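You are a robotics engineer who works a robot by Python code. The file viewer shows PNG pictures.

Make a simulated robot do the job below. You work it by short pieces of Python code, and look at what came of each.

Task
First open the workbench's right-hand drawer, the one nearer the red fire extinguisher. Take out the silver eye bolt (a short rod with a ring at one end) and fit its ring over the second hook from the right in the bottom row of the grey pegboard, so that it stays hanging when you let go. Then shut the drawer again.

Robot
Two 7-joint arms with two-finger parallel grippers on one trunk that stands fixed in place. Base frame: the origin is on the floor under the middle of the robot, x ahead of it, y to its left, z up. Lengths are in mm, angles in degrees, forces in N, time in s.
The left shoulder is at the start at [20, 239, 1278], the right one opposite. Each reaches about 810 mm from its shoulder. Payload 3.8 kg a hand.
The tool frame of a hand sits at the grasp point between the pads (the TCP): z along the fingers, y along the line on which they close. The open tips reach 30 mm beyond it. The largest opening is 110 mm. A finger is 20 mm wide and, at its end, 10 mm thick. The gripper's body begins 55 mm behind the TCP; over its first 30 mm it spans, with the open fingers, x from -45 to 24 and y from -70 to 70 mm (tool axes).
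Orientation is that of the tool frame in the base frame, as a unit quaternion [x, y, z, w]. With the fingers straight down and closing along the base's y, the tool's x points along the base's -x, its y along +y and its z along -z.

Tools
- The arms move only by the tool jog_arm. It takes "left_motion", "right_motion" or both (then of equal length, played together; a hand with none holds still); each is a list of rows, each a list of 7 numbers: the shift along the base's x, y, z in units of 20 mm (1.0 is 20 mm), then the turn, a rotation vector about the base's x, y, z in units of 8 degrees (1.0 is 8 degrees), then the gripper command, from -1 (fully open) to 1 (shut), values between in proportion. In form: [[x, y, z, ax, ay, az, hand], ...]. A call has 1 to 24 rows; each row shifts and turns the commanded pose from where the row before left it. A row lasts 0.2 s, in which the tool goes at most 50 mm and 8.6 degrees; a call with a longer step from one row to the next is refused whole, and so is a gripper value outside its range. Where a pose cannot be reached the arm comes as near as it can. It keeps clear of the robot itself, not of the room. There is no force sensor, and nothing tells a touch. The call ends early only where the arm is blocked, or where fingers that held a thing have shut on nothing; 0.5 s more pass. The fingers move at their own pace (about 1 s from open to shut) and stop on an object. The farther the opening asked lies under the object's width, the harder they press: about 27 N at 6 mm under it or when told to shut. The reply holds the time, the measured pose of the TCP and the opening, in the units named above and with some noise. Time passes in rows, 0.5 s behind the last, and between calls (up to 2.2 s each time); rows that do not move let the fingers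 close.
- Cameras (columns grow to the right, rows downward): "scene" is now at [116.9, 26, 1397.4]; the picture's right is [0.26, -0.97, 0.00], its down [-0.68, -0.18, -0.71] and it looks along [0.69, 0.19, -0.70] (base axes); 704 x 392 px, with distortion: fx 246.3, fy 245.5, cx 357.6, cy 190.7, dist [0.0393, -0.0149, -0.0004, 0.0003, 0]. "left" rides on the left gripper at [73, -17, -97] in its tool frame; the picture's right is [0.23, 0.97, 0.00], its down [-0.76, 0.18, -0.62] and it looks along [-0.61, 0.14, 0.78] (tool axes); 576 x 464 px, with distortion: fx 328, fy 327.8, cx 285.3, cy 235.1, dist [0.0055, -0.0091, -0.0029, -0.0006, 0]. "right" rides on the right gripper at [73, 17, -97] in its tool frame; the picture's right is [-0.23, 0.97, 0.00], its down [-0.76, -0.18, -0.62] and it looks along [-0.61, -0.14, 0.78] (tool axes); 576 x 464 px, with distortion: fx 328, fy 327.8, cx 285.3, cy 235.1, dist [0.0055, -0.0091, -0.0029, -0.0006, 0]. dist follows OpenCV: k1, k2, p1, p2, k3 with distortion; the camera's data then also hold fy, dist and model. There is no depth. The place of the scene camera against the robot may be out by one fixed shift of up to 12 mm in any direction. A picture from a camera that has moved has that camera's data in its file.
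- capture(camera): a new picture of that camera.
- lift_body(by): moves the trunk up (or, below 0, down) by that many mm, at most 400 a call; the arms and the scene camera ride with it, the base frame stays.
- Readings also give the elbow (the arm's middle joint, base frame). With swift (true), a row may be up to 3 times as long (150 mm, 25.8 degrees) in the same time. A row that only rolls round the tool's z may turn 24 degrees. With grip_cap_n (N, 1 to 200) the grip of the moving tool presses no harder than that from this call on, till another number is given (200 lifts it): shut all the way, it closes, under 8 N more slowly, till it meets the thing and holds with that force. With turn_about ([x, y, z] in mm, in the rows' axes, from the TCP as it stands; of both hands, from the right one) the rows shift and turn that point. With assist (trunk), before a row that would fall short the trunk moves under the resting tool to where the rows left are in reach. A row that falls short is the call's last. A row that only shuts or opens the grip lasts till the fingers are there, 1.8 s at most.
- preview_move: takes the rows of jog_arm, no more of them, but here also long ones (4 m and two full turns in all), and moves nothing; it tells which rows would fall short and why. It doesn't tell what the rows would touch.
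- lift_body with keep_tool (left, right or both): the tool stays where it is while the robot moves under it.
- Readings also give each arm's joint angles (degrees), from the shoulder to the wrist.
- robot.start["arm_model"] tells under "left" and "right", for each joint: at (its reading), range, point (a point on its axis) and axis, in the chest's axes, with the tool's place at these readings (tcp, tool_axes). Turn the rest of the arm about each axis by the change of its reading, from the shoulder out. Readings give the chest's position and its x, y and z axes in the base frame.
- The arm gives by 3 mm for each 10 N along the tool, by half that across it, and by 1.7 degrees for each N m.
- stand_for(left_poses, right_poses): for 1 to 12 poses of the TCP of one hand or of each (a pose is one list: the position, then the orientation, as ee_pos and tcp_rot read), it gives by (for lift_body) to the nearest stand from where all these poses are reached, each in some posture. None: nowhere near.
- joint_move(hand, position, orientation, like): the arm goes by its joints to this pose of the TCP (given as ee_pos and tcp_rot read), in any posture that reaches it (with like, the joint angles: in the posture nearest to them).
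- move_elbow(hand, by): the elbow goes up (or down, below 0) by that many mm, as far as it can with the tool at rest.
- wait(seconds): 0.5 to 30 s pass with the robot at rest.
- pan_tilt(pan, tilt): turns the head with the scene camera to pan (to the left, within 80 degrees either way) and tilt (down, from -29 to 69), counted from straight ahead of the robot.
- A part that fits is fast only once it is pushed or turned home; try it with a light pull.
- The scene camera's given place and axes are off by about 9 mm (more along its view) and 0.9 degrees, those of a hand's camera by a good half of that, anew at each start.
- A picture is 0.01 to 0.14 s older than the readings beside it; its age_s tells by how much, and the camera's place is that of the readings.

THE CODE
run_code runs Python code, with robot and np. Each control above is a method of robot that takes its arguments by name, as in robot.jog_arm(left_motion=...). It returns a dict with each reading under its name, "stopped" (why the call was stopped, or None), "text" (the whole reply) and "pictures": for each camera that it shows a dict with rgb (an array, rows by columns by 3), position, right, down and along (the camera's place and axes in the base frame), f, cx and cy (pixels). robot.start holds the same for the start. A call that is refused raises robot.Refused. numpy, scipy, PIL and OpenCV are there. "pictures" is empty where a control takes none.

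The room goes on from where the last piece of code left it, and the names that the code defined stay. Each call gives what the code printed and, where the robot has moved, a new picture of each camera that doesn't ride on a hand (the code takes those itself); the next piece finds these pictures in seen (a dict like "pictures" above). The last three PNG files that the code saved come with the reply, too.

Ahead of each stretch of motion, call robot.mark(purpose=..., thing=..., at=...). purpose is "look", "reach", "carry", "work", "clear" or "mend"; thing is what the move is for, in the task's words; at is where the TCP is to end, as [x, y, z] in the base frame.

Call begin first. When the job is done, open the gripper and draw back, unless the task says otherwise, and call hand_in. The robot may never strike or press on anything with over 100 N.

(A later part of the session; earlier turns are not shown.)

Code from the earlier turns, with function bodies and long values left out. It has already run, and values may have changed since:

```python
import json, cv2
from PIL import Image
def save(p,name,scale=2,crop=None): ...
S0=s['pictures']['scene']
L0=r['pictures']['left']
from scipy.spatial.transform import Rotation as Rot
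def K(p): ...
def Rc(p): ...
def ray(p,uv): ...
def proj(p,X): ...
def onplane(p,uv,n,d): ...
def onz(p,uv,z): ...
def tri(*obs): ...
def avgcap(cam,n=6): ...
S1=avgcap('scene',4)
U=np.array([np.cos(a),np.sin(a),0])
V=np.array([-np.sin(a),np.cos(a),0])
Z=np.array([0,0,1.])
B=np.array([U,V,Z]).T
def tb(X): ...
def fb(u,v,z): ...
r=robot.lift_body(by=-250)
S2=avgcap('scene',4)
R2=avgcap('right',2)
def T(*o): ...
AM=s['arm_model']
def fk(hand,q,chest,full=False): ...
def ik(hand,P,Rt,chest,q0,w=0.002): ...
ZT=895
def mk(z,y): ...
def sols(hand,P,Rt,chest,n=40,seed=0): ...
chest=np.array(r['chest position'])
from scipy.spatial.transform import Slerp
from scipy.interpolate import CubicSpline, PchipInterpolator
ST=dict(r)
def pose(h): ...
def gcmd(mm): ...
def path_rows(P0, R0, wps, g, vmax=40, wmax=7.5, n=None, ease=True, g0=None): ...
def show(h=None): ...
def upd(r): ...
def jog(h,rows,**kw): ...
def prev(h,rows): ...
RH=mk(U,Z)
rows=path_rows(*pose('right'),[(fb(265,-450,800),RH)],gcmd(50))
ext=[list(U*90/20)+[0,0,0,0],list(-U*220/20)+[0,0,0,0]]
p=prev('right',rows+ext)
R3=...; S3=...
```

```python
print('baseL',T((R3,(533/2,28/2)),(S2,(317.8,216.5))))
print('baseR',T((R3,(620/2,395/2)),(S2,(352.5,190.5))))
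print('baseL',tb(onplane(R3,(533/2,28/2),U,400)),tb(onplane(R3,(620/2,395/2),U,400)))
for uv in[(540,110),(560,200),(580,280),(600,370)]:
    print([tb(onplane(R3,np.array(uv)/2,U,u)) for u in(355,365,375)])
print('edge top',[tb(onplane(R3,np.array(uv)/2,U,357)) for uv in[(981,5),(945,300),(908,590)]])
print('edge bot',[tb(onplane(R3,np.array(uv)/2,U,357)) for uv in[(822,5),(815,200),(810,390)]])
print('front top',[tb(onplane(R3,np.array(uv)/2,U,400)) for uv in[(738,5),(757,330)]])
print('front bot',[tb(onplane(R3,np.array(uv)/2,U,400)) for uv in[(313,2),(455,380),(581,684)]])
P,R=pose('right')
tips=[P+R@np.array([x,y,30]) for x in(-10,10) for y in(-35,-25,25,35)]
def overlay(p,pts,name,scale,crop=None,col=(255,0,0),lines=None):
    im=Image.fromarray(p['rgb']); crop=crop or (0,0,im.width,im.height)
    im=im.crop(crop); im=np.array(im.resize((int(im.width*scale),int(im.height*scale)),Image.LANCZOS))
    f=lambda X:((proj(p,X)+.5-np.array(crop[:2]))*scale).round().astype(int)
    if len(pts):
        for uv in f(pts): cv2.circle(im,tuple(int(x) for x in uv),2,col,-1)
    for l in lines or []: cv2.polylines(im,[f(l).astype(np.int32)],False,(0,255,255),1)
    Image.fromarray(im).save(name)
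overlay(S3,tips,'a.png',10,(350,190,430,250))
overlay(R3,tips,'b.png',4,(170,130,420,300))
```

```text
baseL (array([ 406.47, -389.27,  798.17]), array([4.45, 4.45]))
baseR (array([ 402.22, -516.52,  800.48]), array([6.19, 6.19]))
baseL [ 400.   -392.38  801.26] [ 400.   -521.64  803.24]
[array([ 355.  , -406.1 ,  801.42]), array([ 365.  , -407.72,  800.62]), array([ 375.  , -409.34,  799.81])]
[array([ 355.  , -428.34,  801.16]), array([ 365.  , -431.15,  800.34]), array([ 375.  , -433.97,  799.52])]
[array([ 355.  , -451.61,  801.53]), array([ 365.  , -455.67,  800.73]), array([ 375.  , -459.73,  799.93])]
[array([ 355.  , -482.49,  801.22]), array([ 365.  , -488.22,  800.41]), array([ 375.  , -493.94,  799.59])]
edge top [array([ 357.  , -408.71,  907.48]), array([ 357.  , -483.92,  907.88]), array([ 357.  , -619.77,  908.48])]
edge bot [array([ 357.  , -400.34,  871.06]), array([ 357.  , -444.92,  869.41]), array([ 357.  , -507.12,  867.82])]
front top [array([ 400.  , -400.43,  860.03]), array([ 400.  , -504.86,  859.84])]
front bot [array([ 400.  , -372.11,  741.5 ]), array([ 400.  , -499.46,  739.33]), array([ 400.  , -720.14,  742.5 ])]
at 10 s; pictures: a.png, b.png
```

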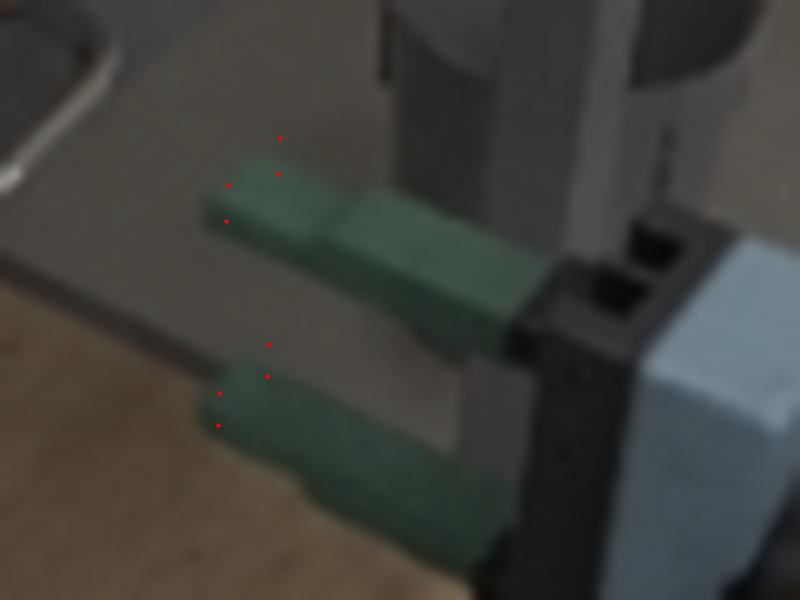

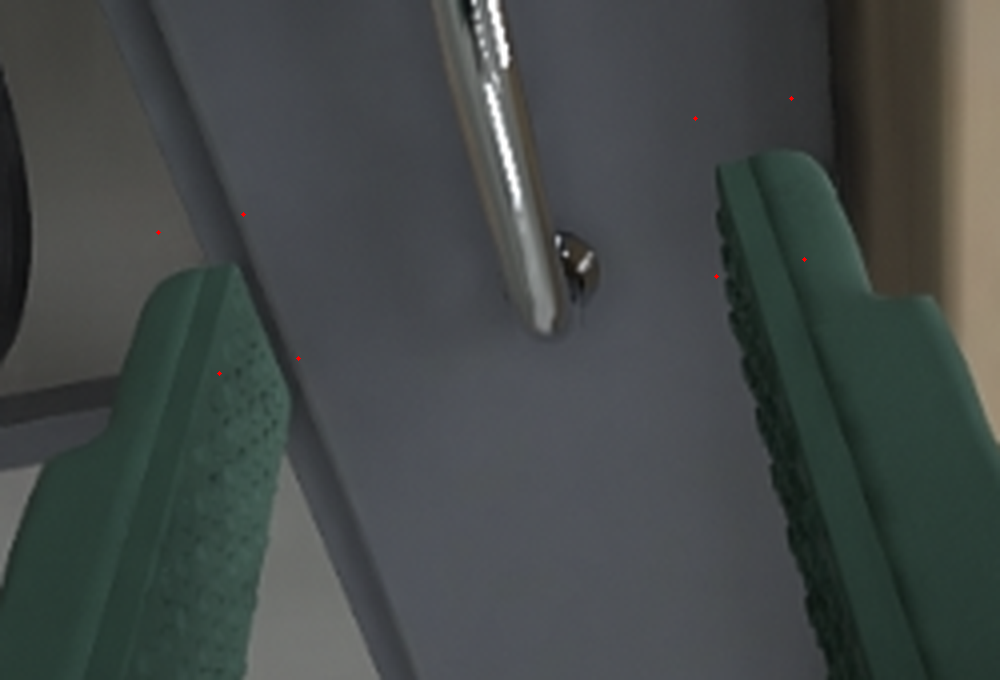

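```python
robot.mark(purpose='reach',thing="right-hand drawer's handle",at=fb(359,-453,801).tolist())
rows=path_rows(*pose('right'),[(fb(359,-453,801),RH)],gcmd(50),vmax=25)
p=prev('right',rows)
jog('right',rows)
R4=avgcap('right',3);save(R4,'r4.png',2)
upd(robot.pan_tilt(pan=-8,tilt=58))
S4=avgcap('scene',3);save(S4,'s4.png',2)
```

```text
5 every row is in reach
right uvz [ 358.57 -452.05  798.1 ] x [-0.01  1.   -0.  ] y [-0.  0.  1.] z [1.   0.01 0.  ] open 50.3 q [39.8, 33.6, -57.5, 90.7, -163.6, -0.6, -56.2] elb [-132. -428.  821.]
chest [-0.2, 0.8, 1026.3] t 12.0 stopped None
at 13 s; pictures: scene, r4.png, s4.png
```

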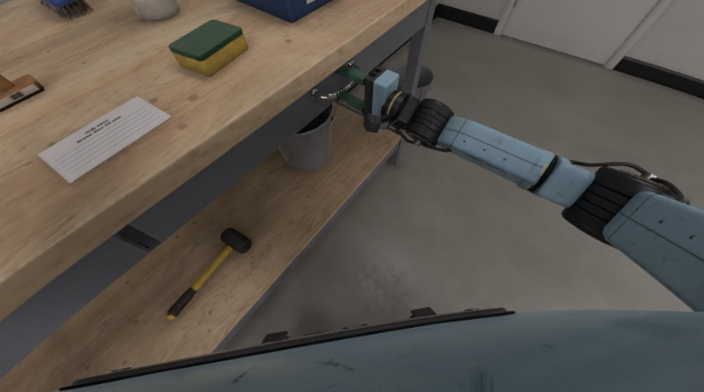

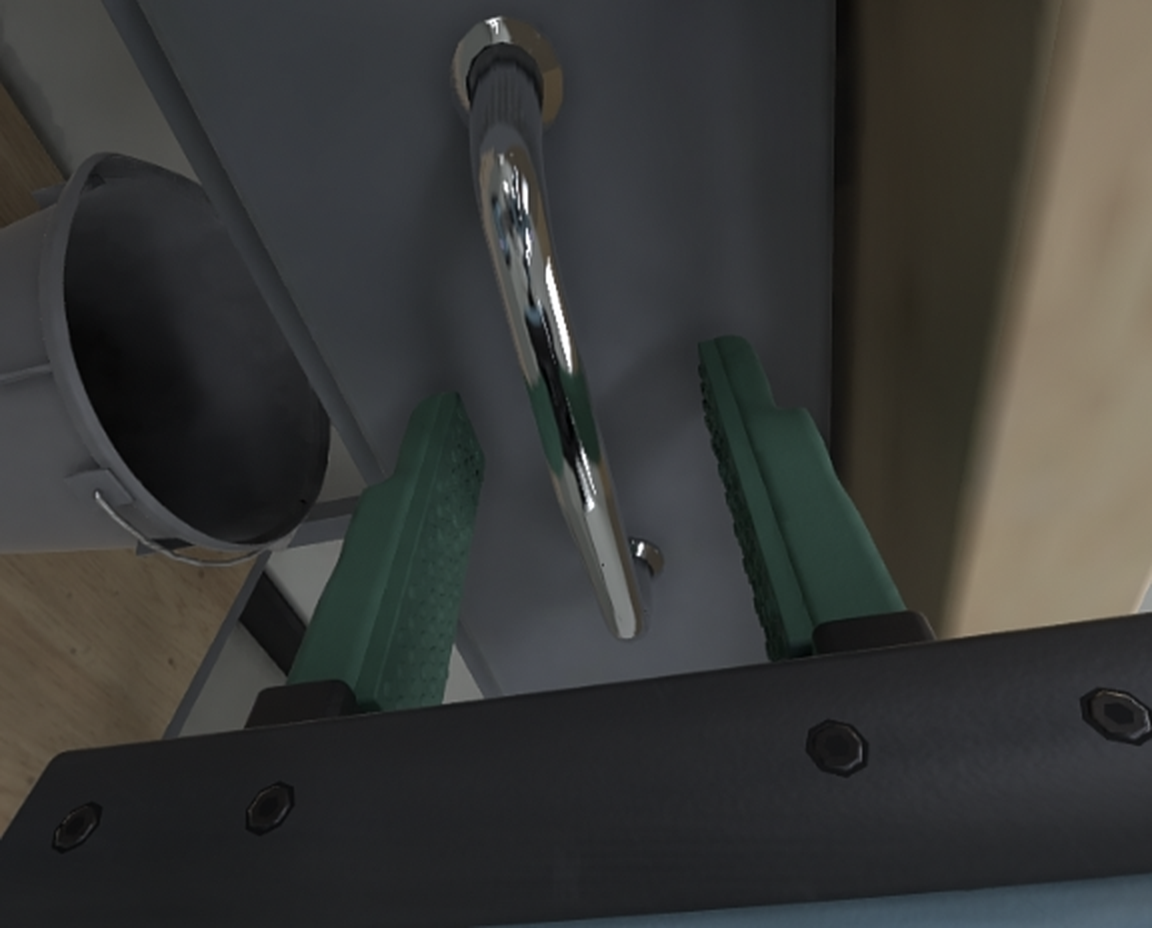

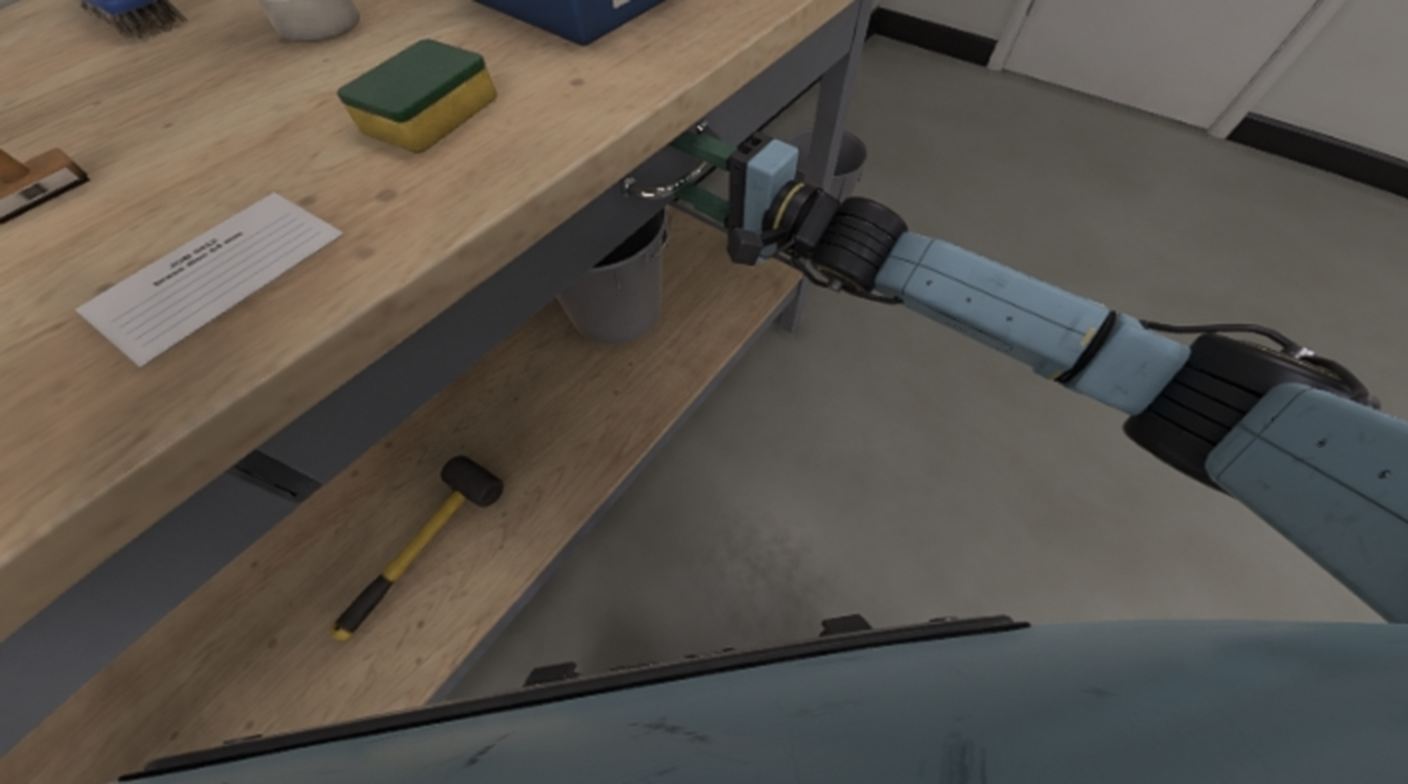

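```python
print('baseL',T((R3,(533/2,28/2)),(R4,(507/2,78/2))))
print('baseR',T((R3,(620/2,395/2)),(R4,(637/2,560/2))))
print(S4['position'])
for uv in[(120,777),(530,672),(830,620),(1028,622)]:
    print([ (onz(S4,np.array(uv)/2,z).round(),tb(onz(S4,np.array(uv)/2,z)).round()) for z in(1050,860,740)])
print([tb(onplane(R4,np.array(uv)/2,V,-452)) for uv in[(585,490),(565,420)]])
print('drawer left',tb(onplane(S4,(323/2,485/2),U,402)))
rows=path_rows(*pose('right'),[(fb(159,-452,799),RH)],1,vmax=20)
p=prev('right',rows)
```

```text
baseL (array([ 373.25, -390.31,  802.87]), array([0.22, 0.22]))
baseR (array([ 398.53, -520.68,  802.86]), array([0.47, 0.47]))
[ 102.3  -11.6 1124.4]
[(array([ 104.,   59., 1050.]), array([ 115.,  -32., 1050.])), (array([108., 238., 860.]), array([245.,  92., 860.])), (array([111., 351., 740.]), array([327., 170., 740.]))]
[(array([ 108.,   12., 1050.]), array([  85.,  -68., 1050.])), (array([123.,  71., 860.]), array([137., -36., 860.])), (array([132., 109., 740.]), array([170., -16., 740.]))]
[(array([ 108.,  -28., 1050.]), array([  57.,  -97., 1050.])), (array([124., -71., 860.]), array([  38., -137.,  860.])), (array([134., -97., 740.]), array([  26., -163.,  740.]))]
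[(array([ 105.,  -54., 1050.]), array([  36., -112., 1050.])), (array([ 111., -164.,  860.]), array([ -37., -194.,  860.])), (array([ 115., -233.,  740.]), array([ -84., -246.,  740.]))]
[array([ 351.37, -452.  ,  800.63]), array([ 375.19, -452.  ,  796.79])]
drawer left [402.    -5.85 738.78]
10 every row is in reach
at 13 s; pictures: scene
```

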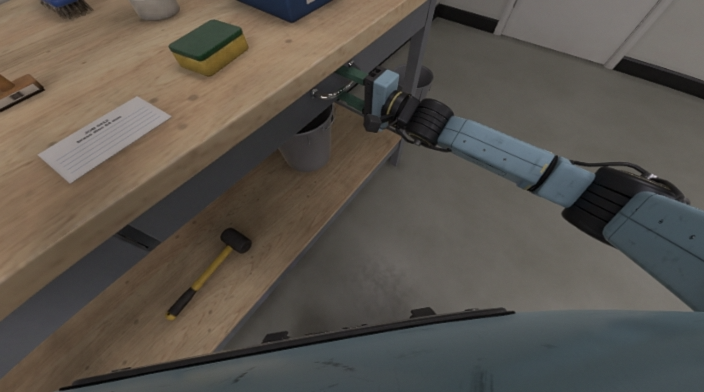

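```python
jog('right',[[0,0,0,0,0,0,1]])
P,R=pose('right')
if 5<ST['right_opening']<18:
    robot.mark(purpose='work',thing="right-hand drawer",at=(P-195*U).tolist())
    rows=path_rows(P,R,[(P-195*U,R)],1,vmax=17)
    jog('right',rows)
R5=avgcap('right',3);save(R5,'r5.png',1.5)
S5=avgcap('scene',4);save(S5,'s5.png',2)
```

```text
right uvz [ 357.87 -451.49  798.5 ] x [-0.01  1.    0.  ] y [-0. -0.  1.] z [1.   0.01 0.  ] open 11.2 q [39.7, 33.6, -57.5, 90.7, -163.7, -0.6, -56.2] elb [-130. -430.  818.]
chest [-0.1, 0.8, 1026.2] t 14.0 stopped None
right uvz [ 164.19 -452.83  799.3 ] x [-0.01  1.   -0.  ] y [0. 0. 1.] z [ 1.    0.01 -0.  ] open 11.5 q [12.2, 63.7, -42.5, 116.9, -137.4, -11.4, -79.3] elb [-314. -421.  874.]
chest [0.4, 0.4, 1025.9] t 16.9 stopped None
at 17 s; pictures: scene, r5.png, s5.png
```

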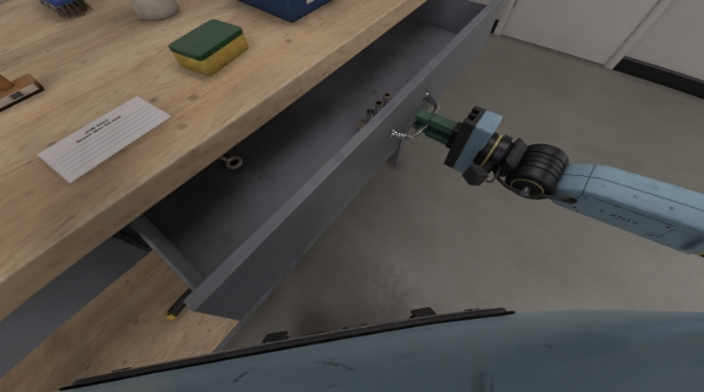

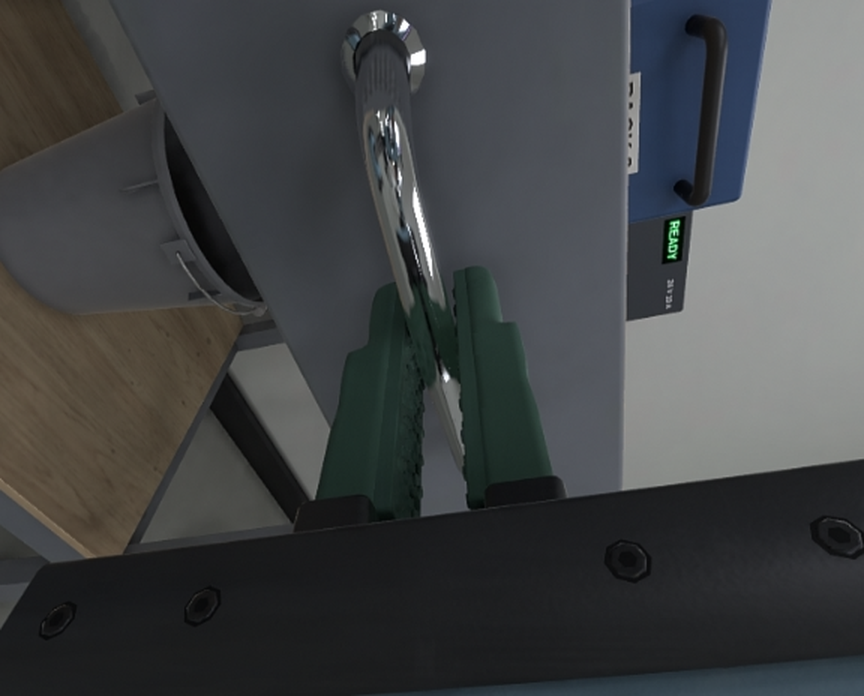

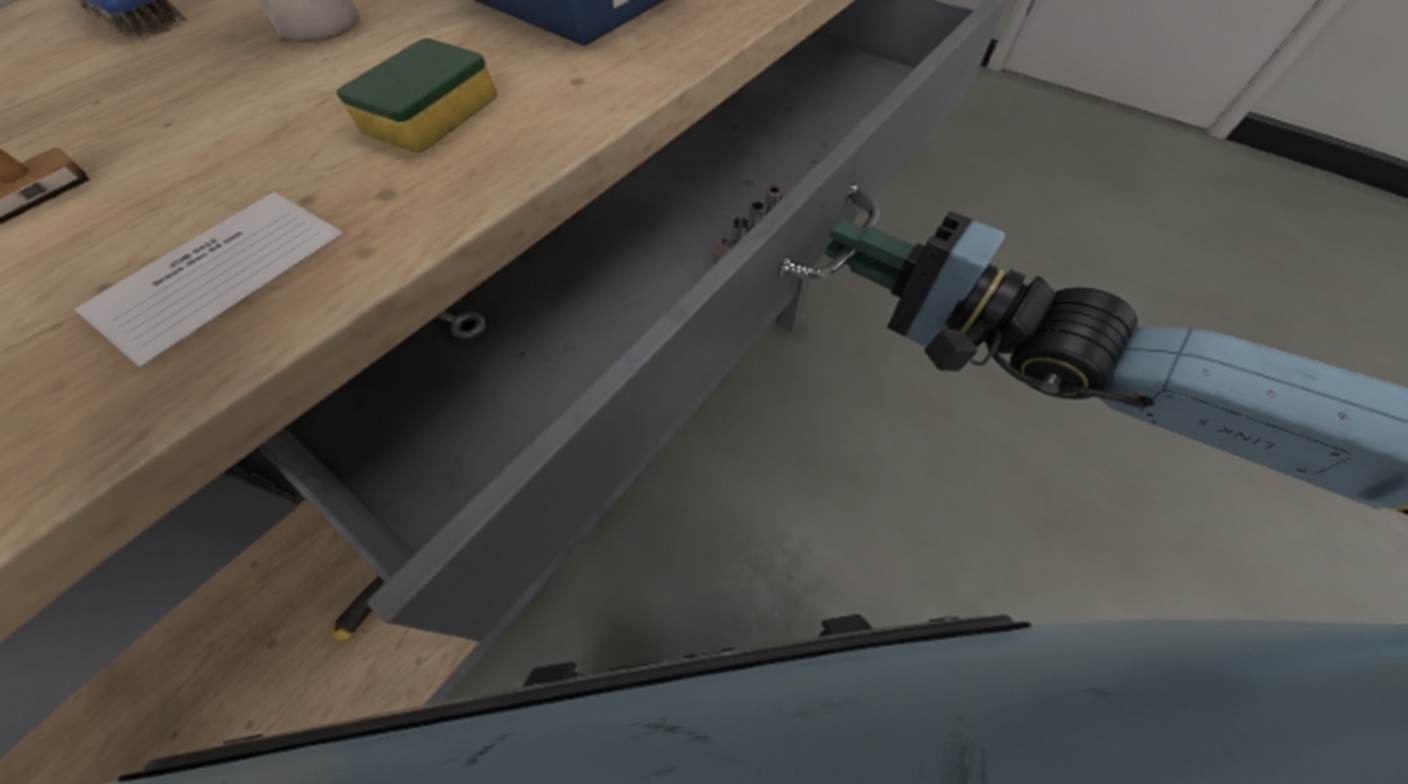

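```python
save(S5,'a.png',14,(205,140,265,185))
for z in(750,760,770): print([tb(onz(S5,uv,z)) for uv in[(233.3,162),(220,157),(224.3,162),(242.3,162)]])
P,R=pose('left')
Rl=Rot.from_euler('z',-130,degrees=True).as_matrix()@R
rows=path_rows(P,R,[(fb(480,-60,1140),Rl)],gcmd(60))
p=prev('left',rows)
if 'every row' in p['text']:
    robot.mark(purpose='look',thing="room between the right-hand drawer and the trunk",at=fb(480,-60,1140).tolist())
    jog('left',rows)
    L6=avgcap('left',3);save(L6,'l6.png',2)
    S6=avgcap('scene',2)
```

```text
[array([ 434.5, -176.9,  750. ]), array([ 464.67, -169.49,  750.  ]), array([ 447.97, -166.66,  750.  ]), array([ 420.99, -187.17,  750.  ])]
[array([ 424.6 , -174.32,  760.  ]), array([ 453.97, -167.12,  760.  ]), array([ 437.71, -164.36,  760.  ]), array([ 411.45, -184.31,  760.  ])]
[array([ 414.7 , -171.74,  770.  ]), array([ 443.26, -164.74,  770.  ]), array([ 427.45, -162.05,  770.  ]), array([ 401.92, -181.46,  770.  ])]
18 every row is in reach
left uvz [ 479.56  -59.96 1139.8 ] x [1.   0.09 0.01] y [ 0.09 -1.    0.  ] z [ 0.01 -0.   -1.  ] open 60.0 q [-31.7, 132.5, 63.4, 91.2, 127.5, -108.2, -89.3] elb [ 438.  215. 1220.]
chest [0.5, 0.5, 1025.9] t 20.9 stopped None
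at 21 s; pictures: scene, a.png, l6.png
```

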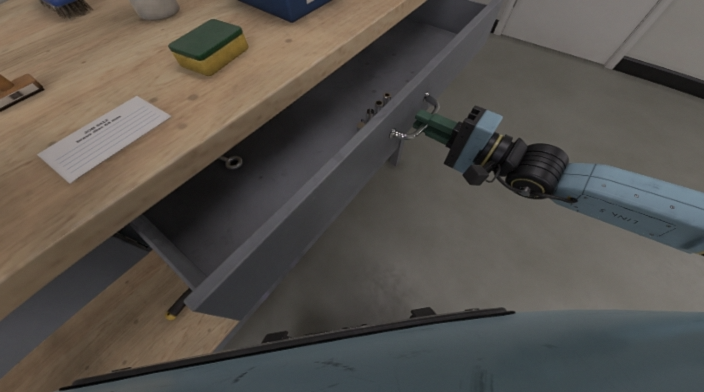

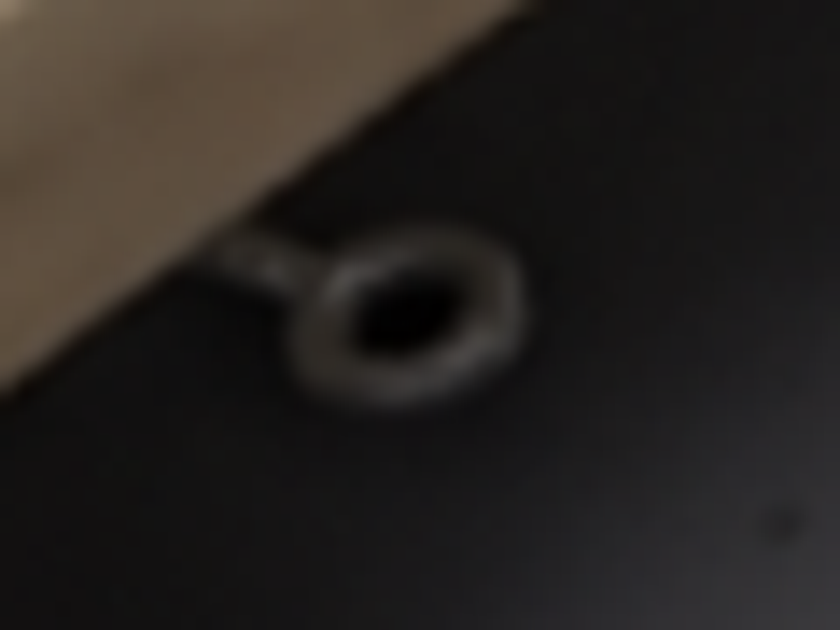

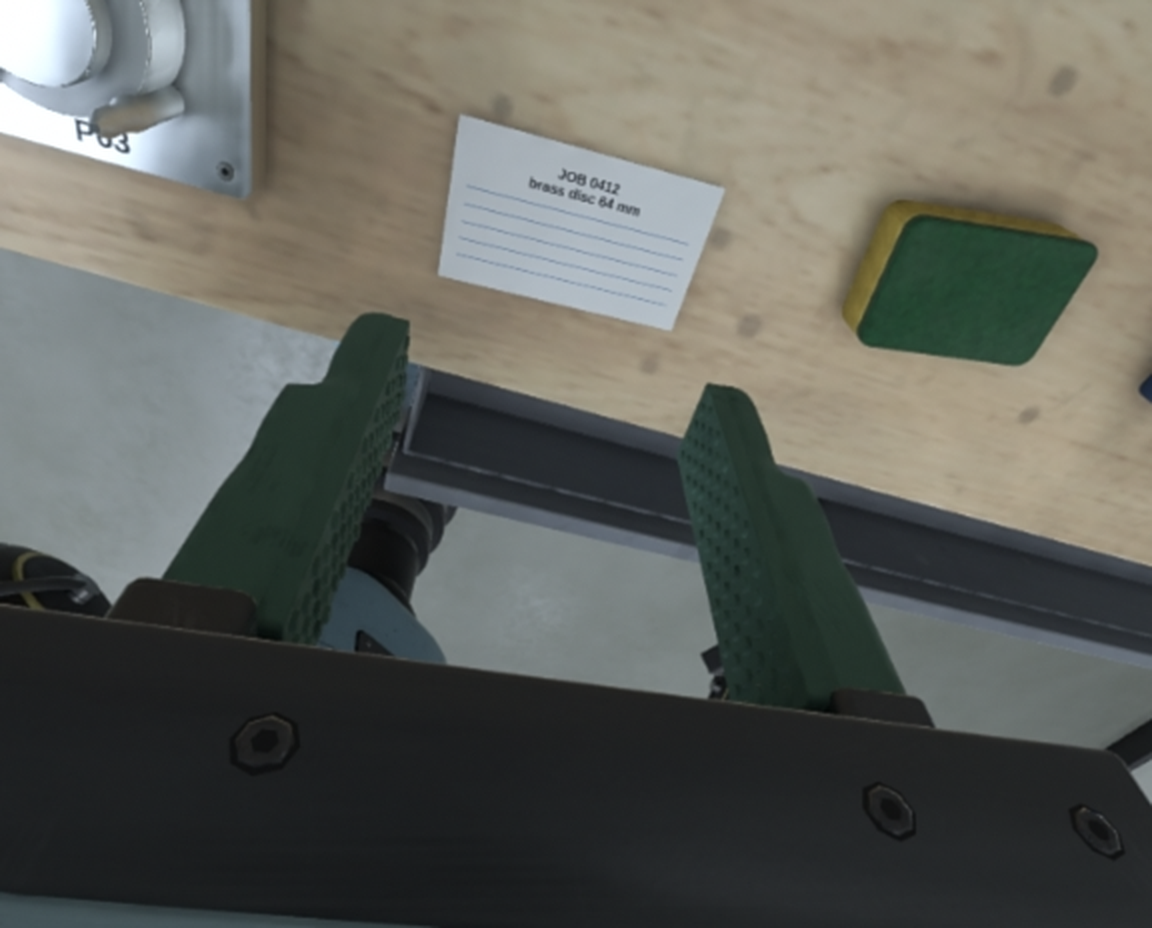

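```python
def axisdist(p,uv):
    o,d=ray(p,uv);t=-(o[:2]@d[:2])/(d[:2]@d[:2]);X=o+t*d;return np.linalg.norm(X[:2]).round(),tb(X).round()
for uv in[(445,660),(425,625),(410,600),(418,570),(432,548),(443,525),(456,510)]:
    print(uv,axisdist(L6,np.array(uv)/2))
def gam(p,g=.5):
    q=dict(p);q['rgb']=(255*(p['rgb']/255.)**g).astype(np.uint8);return q
def circ(c,r,n=Z,N=40):
    n=np.array(n,float);n/=np.linalg.norm(n);a=np.cross(n,[.3,.5,.8]);a/=np.linalg.norm(a);b=np.cross(n,a)
    t=np.linspace(0,2*np.pi,N);return np.array(c)+r*(np.outer(np.cos(t),a)+np.outer(np.sin(t),b))
overlay(gam(L6),[[0,0,z] for z in range(0,1000,50)],'a.png',6,(120,170,280,345))
print([tb(onz(L6,np.array(uv)/2,860)) for uv in[(384,488),(395,455),(695,560),(690,527)]])
print('card',T((L6,(724/2,188/2)),(R2,(809/1.5,32/1.5)),(L0,(281/1.5,26/1.5))))
print('floor',[tb(onplane(L6,np.array(uv)/2,U,226)) for uv in[(430,393),(675,458),(1140,585)]])
```

```text
(445, 660) (np.float64(93.0), array([  9., -92., 860.]))
(425, 625) (np.float64(67.0), array([  3., -67., 820.]))
(410, 600) (np.float64(47.0), array([  1., -47., 791.]))
(418, 570) (np.float64(48.0), array([  1., -48., 748.]))
(432, 548) (np.float64(57.0), array([  2., -57., 713.]))
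(443, 525) (np.float64(63.0), array([  3., -63., 674.]))
(456, 510) (np.float64(75.0), array([  5., -75., 646.]))
[array([207.23,  -5.61, 860.  ]), array([240.98,  -8.67, 860.  ]), array([ 209.03, -261.47,  860.  ]), array([ 242.04, -241.74,  860.  ])]
card (array([ 489.14, -140.06,  916.13]), array([4.97, 2.36, 4.9 ]))
floor [array([226.  , -18.25, 747.04]), array([ 226.  , -251.74,  745.42]), array([ 226. , -814.5,  751.4])]
at 21 s; pictures: a.png
```

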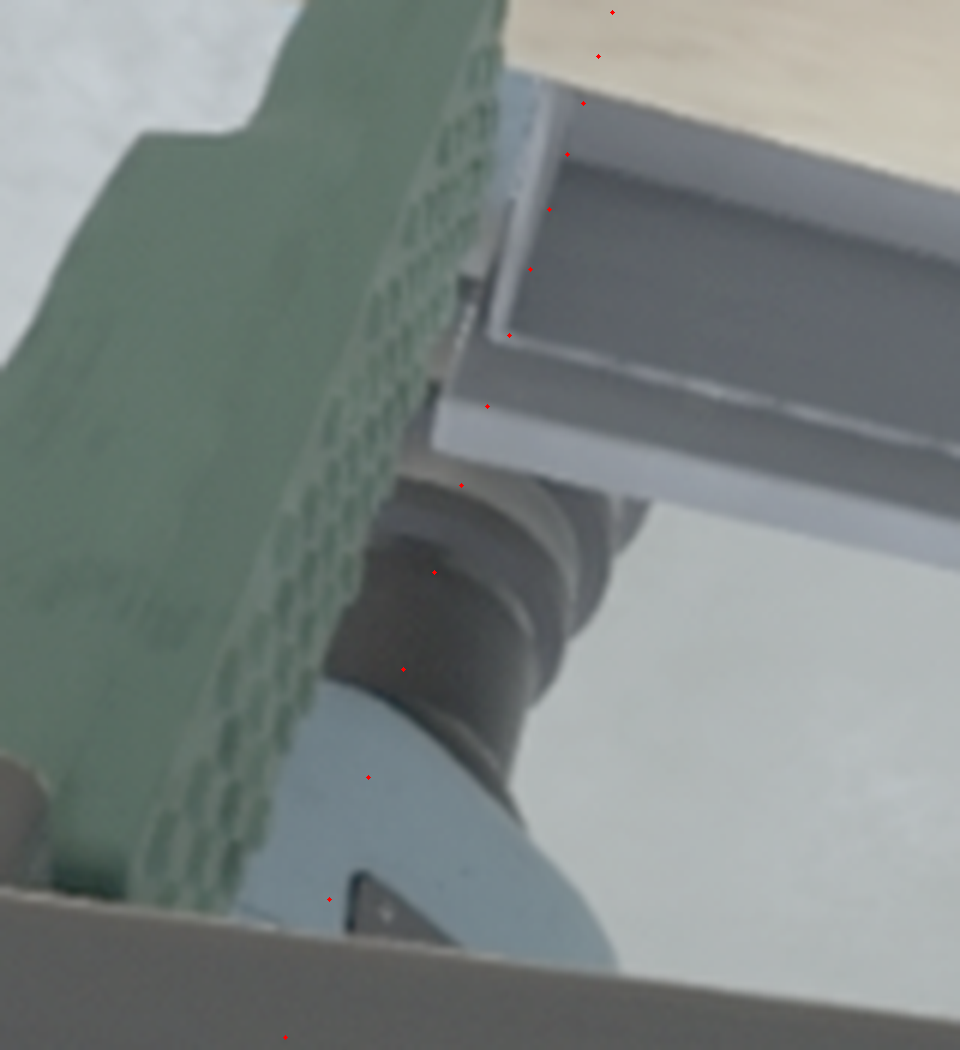

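```python
c=lambda x,y:(160+x/5-.5,80+y/5-.5)
print(tb(S1['position']))
print('peg BR',T((S1,c(1283,881)),(S2,(214/2,116/2)),(S0,(567/2,149/2))))
for n,uv in dict(BR=(1283,881),BL=(82,916),TR=(1309,52),h1=(1189,490),h2=(841,495),h3=(522,497),h4=(149,500),t=(692,208)).items():
    print(n,tb(onplane(S1,c(*uv),U,1040)))
for base,tip in[((708,221),(682,174)),((678,221),(647,172)),((1197,215),(1223,178)),((1203,500),(1222,495))]:
    b=tb(onplane(S1,c(*base),U,1040));print(b,tb(onplane(S1,c(*tip),V,b[1])))
ims=[np.array(Image.fromarray(S1['rgb']).crop((x-14,y-14,x+14,y+14)).resize((336,336),Image.BICUBIC)) for x,y in[(186,180),(263,180),(328,179),(400,178),(297,120),(401,121)]]
im=np.vstack([np.hstack(ims[:3]),np.hstack(ims[3:])]).astype(float)
Image.fromarray(np.clip((im-40)*2,0,255).astype(np.uint8)).save('a.png')
```

```text
[ 131.73  -20.86 1468.8 ]
peg BR (array([1066.31, -303.09, 1066.93]), array([4.52, 0.99, 5.39]))
BR [1040.   -295.94 1082.82]
BL [1040.    601.27 1078.08]
TR [1040.   -293.16 1701.42]
h1 [1040.   -215.49 1390.27]
h2 [1040.     42.75 1387.74]
h3 [1040.    271.78 1387.08]
h4 [1040.    527.69 1385.65]
t [1040.    143.46 1591.58]
[1040.    132.65 1582.8 ] [ 950.15  132.65 1600.19]
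[1040.    153.54 1582.57] [ 946.31  153.54 1600.49]
[1040.   -216.37 1589.42] [ 963.02 -216.37 1602.81]
[1040.   -226.2  1382.71] [ 981.25 -226.2  1391.72]
at 21 s; pictures: a.png
```

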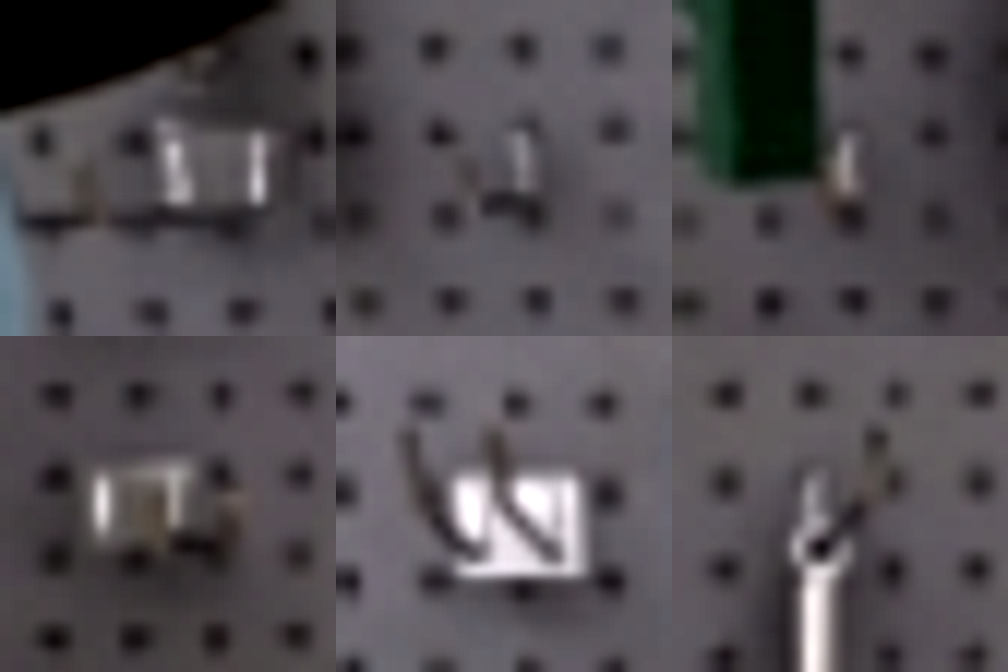

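```python
robot.mark(purpose='reach',thing="right-hand drawer (raise the chest out of its way)",at=ST['right_ee_pos'])
jog('right',[[0,0,0,0,0,0,gcmd(45)]])
upd(robot.pan_tilt(pan=47,tilt=10))
S7a=avgcap('scene',6)
r=upd(robot.lift_body(by=150,keep_tool='both'));show()
L7=avgcap('left',3)
S7=avgcap('scene',8)
overlay(gam(L7),[[0,0,z] for z in range(0,1000,50)],'a.png',6,(120,170,280,345))
save(S7,'b.png',5,(190,40,470,250))
save(S7a,'c.png',2)
```

```text
right uvz [ 162.71 -453.04  799.4 ] x [-0.  1. -0.] y [-0.  0.  1.] z [1. 0. 0.] open 45.5 q [11.5, 63.7, -41.7, 117.2, -137.1, -11.1, -79.8] elb [-314. -420.  876.]
chest [0.1, 0.2, 1026.0] t 21.6 stopped None
left uvz [ 479.21  -59.89 1139.2 ] x [ 1.    0.09 -0.  ] y [ 0.09 -1.   -0.  ] z [-0.  0. -1.] open 60.0 q [-41.9, 122.7, 58.4, 111.3, 116.4, -91.5, -82.5] elb [ 468.  237. 1310.]
right uvz [ 162.49 -451.98  797.6 ] x [-0.  1.  0.] y [-0. -0.  1.] z [1. 0. 0.] open 45.5 q [15.2, 51.3, -58.1, 90.2, -148.4, -30.8, -77.9] elb [-269. -399.  964.]
chest [0.0, 0.6, 1174.2] t 25.9 stopped None
at 26 s; pictures: scene, a.png, b.png, c.png
```

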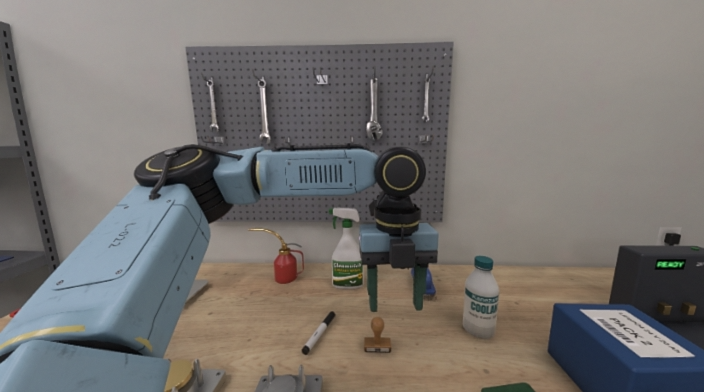

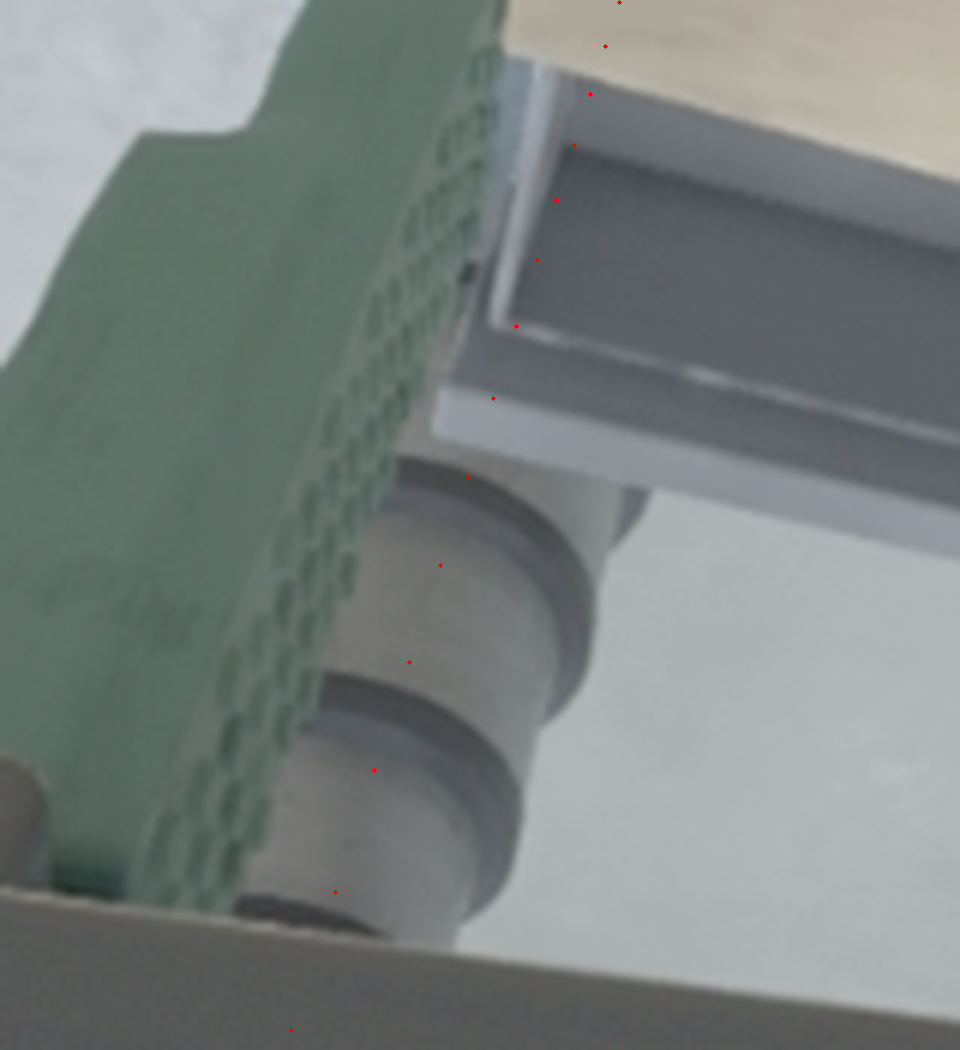

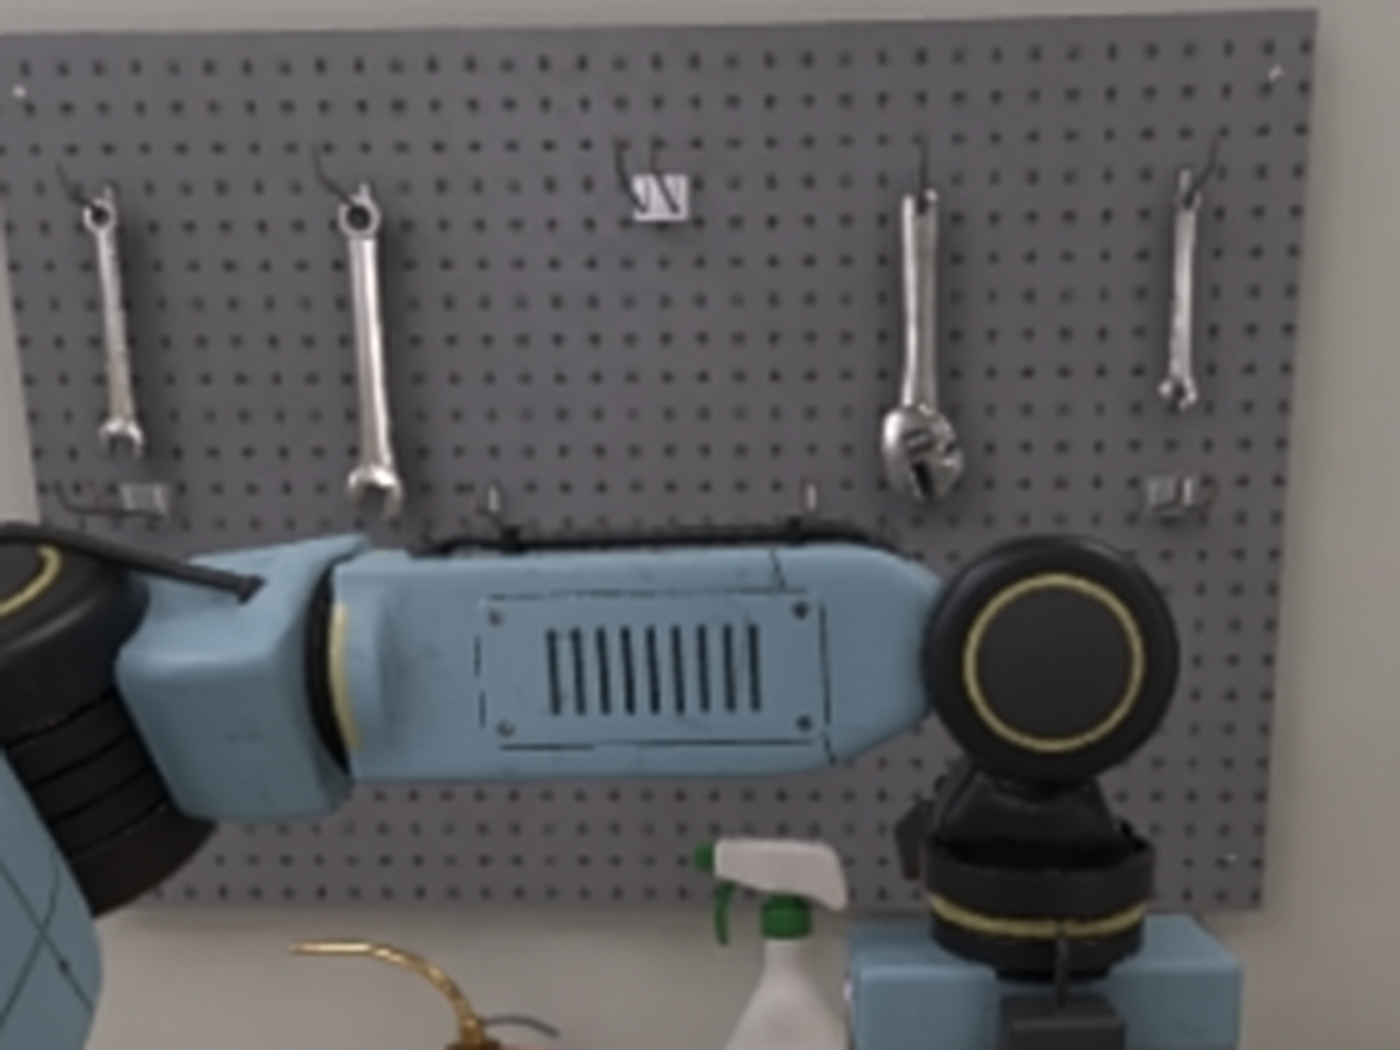

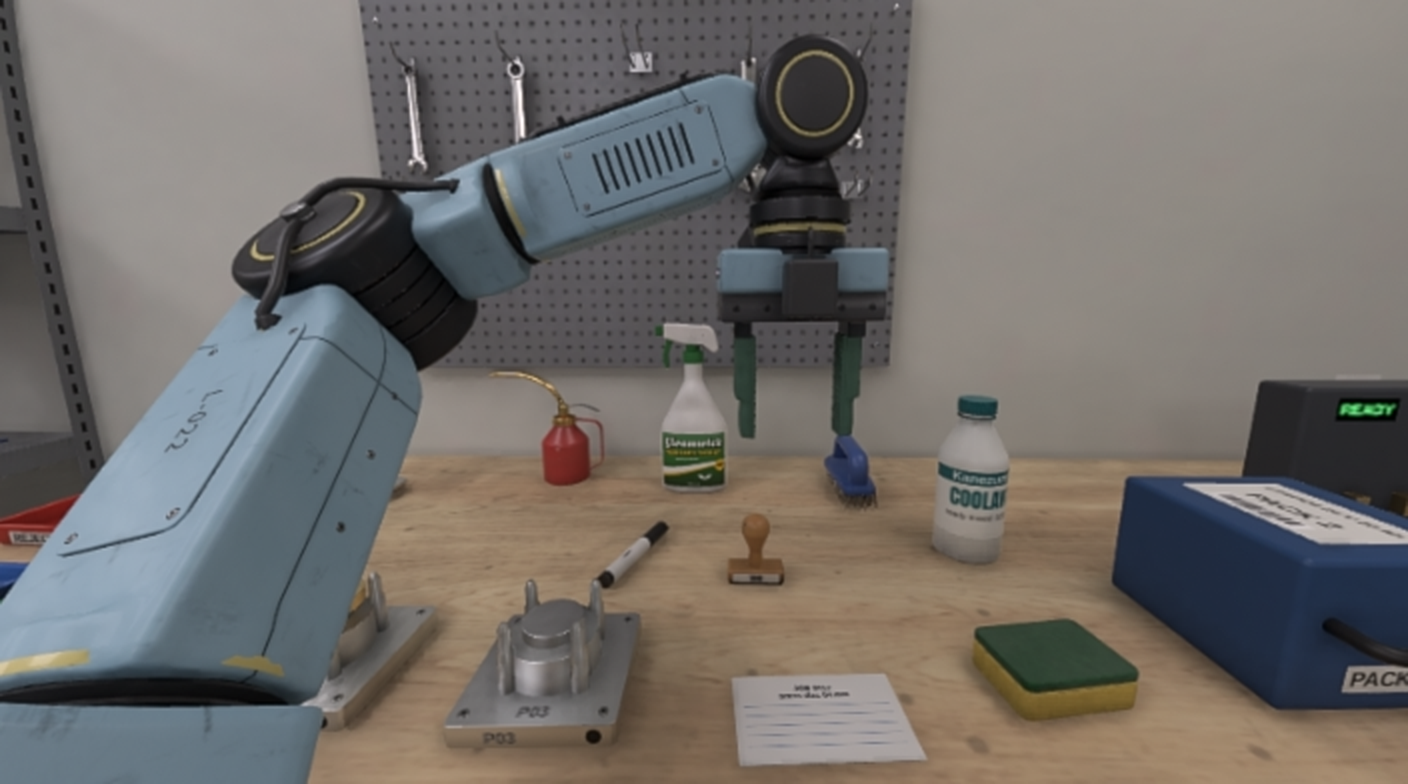

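```python
def rect(p,u,vr=(620,-320),zr=(1720,1060),res=1.):
    vs=np.arange(vr[0],vr[1],-res);zs=np.arange(zr[0],zr[1],-res)
    vv,zz=np.meshgrid(vs,zs);X=np.c_[np.full(vv.size,u),vv.ravel(),zz.ravel()]@B.T
    uv=proj(p,X).reshape(len(zs),len(vs),2).astype(np.float32)
    return cv2.remap(p['rgb'],uv[...,0],uv[...,1],cv2.INTER_CUBIC)
def pitch(im):
    g=im.astype(float).mean(2);g=g-cv2.GaussianBlur(g,(0,0),8);g=np.clip(g,-15,3)
    y,x=np.mgrid[:g.shape[0],:g.shape[1]];w=np.outer(np.hanning(g.shape[0]),np.hanning(g.shape[1]));g=(g-g.mean())*w
    from scipy.optimize import minimize
    out=[]
    for a0 in(0,90):
        f=lambda p:-abs((g*np.exp(2j*np.pi*(x*np.cos(np.radians(p[1]))+y*np.sin(np.radians(p[1])))/p[0])).sum())
        best=min([(f([p,a]),p,a) for p in np.arange(24,27.5,.3) for a in a0+np.array([-1,0,1])])
        out.append(minimize(f,best[1:],method='Nelder-Mead').x)
    return out
for n,p in(('S1',S1),('S7',S7),('S7a',S7a)):
    im=rect(p,1040);print(n,tb(p['position']),pitch(im));Image.fromarray(im).resize((1410,990)).save(n+'.png')
```

```text
S1 [ 131.73  -20.86 1468.8 ] [array([25.41, -0.27]), array([25.43, 89.59])]
S7 [ 132.09  -10.75 1360.8 ] [array([25.42, -0.82]), array([25.7 , 89.65])]
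S7a [ 132.09  -10.75 1212.4 ] [array([25.4 , -0.44]), array([25.46, 90.13])]
at 26 s; pictures: S1.png, S7.png, S7a.png
```

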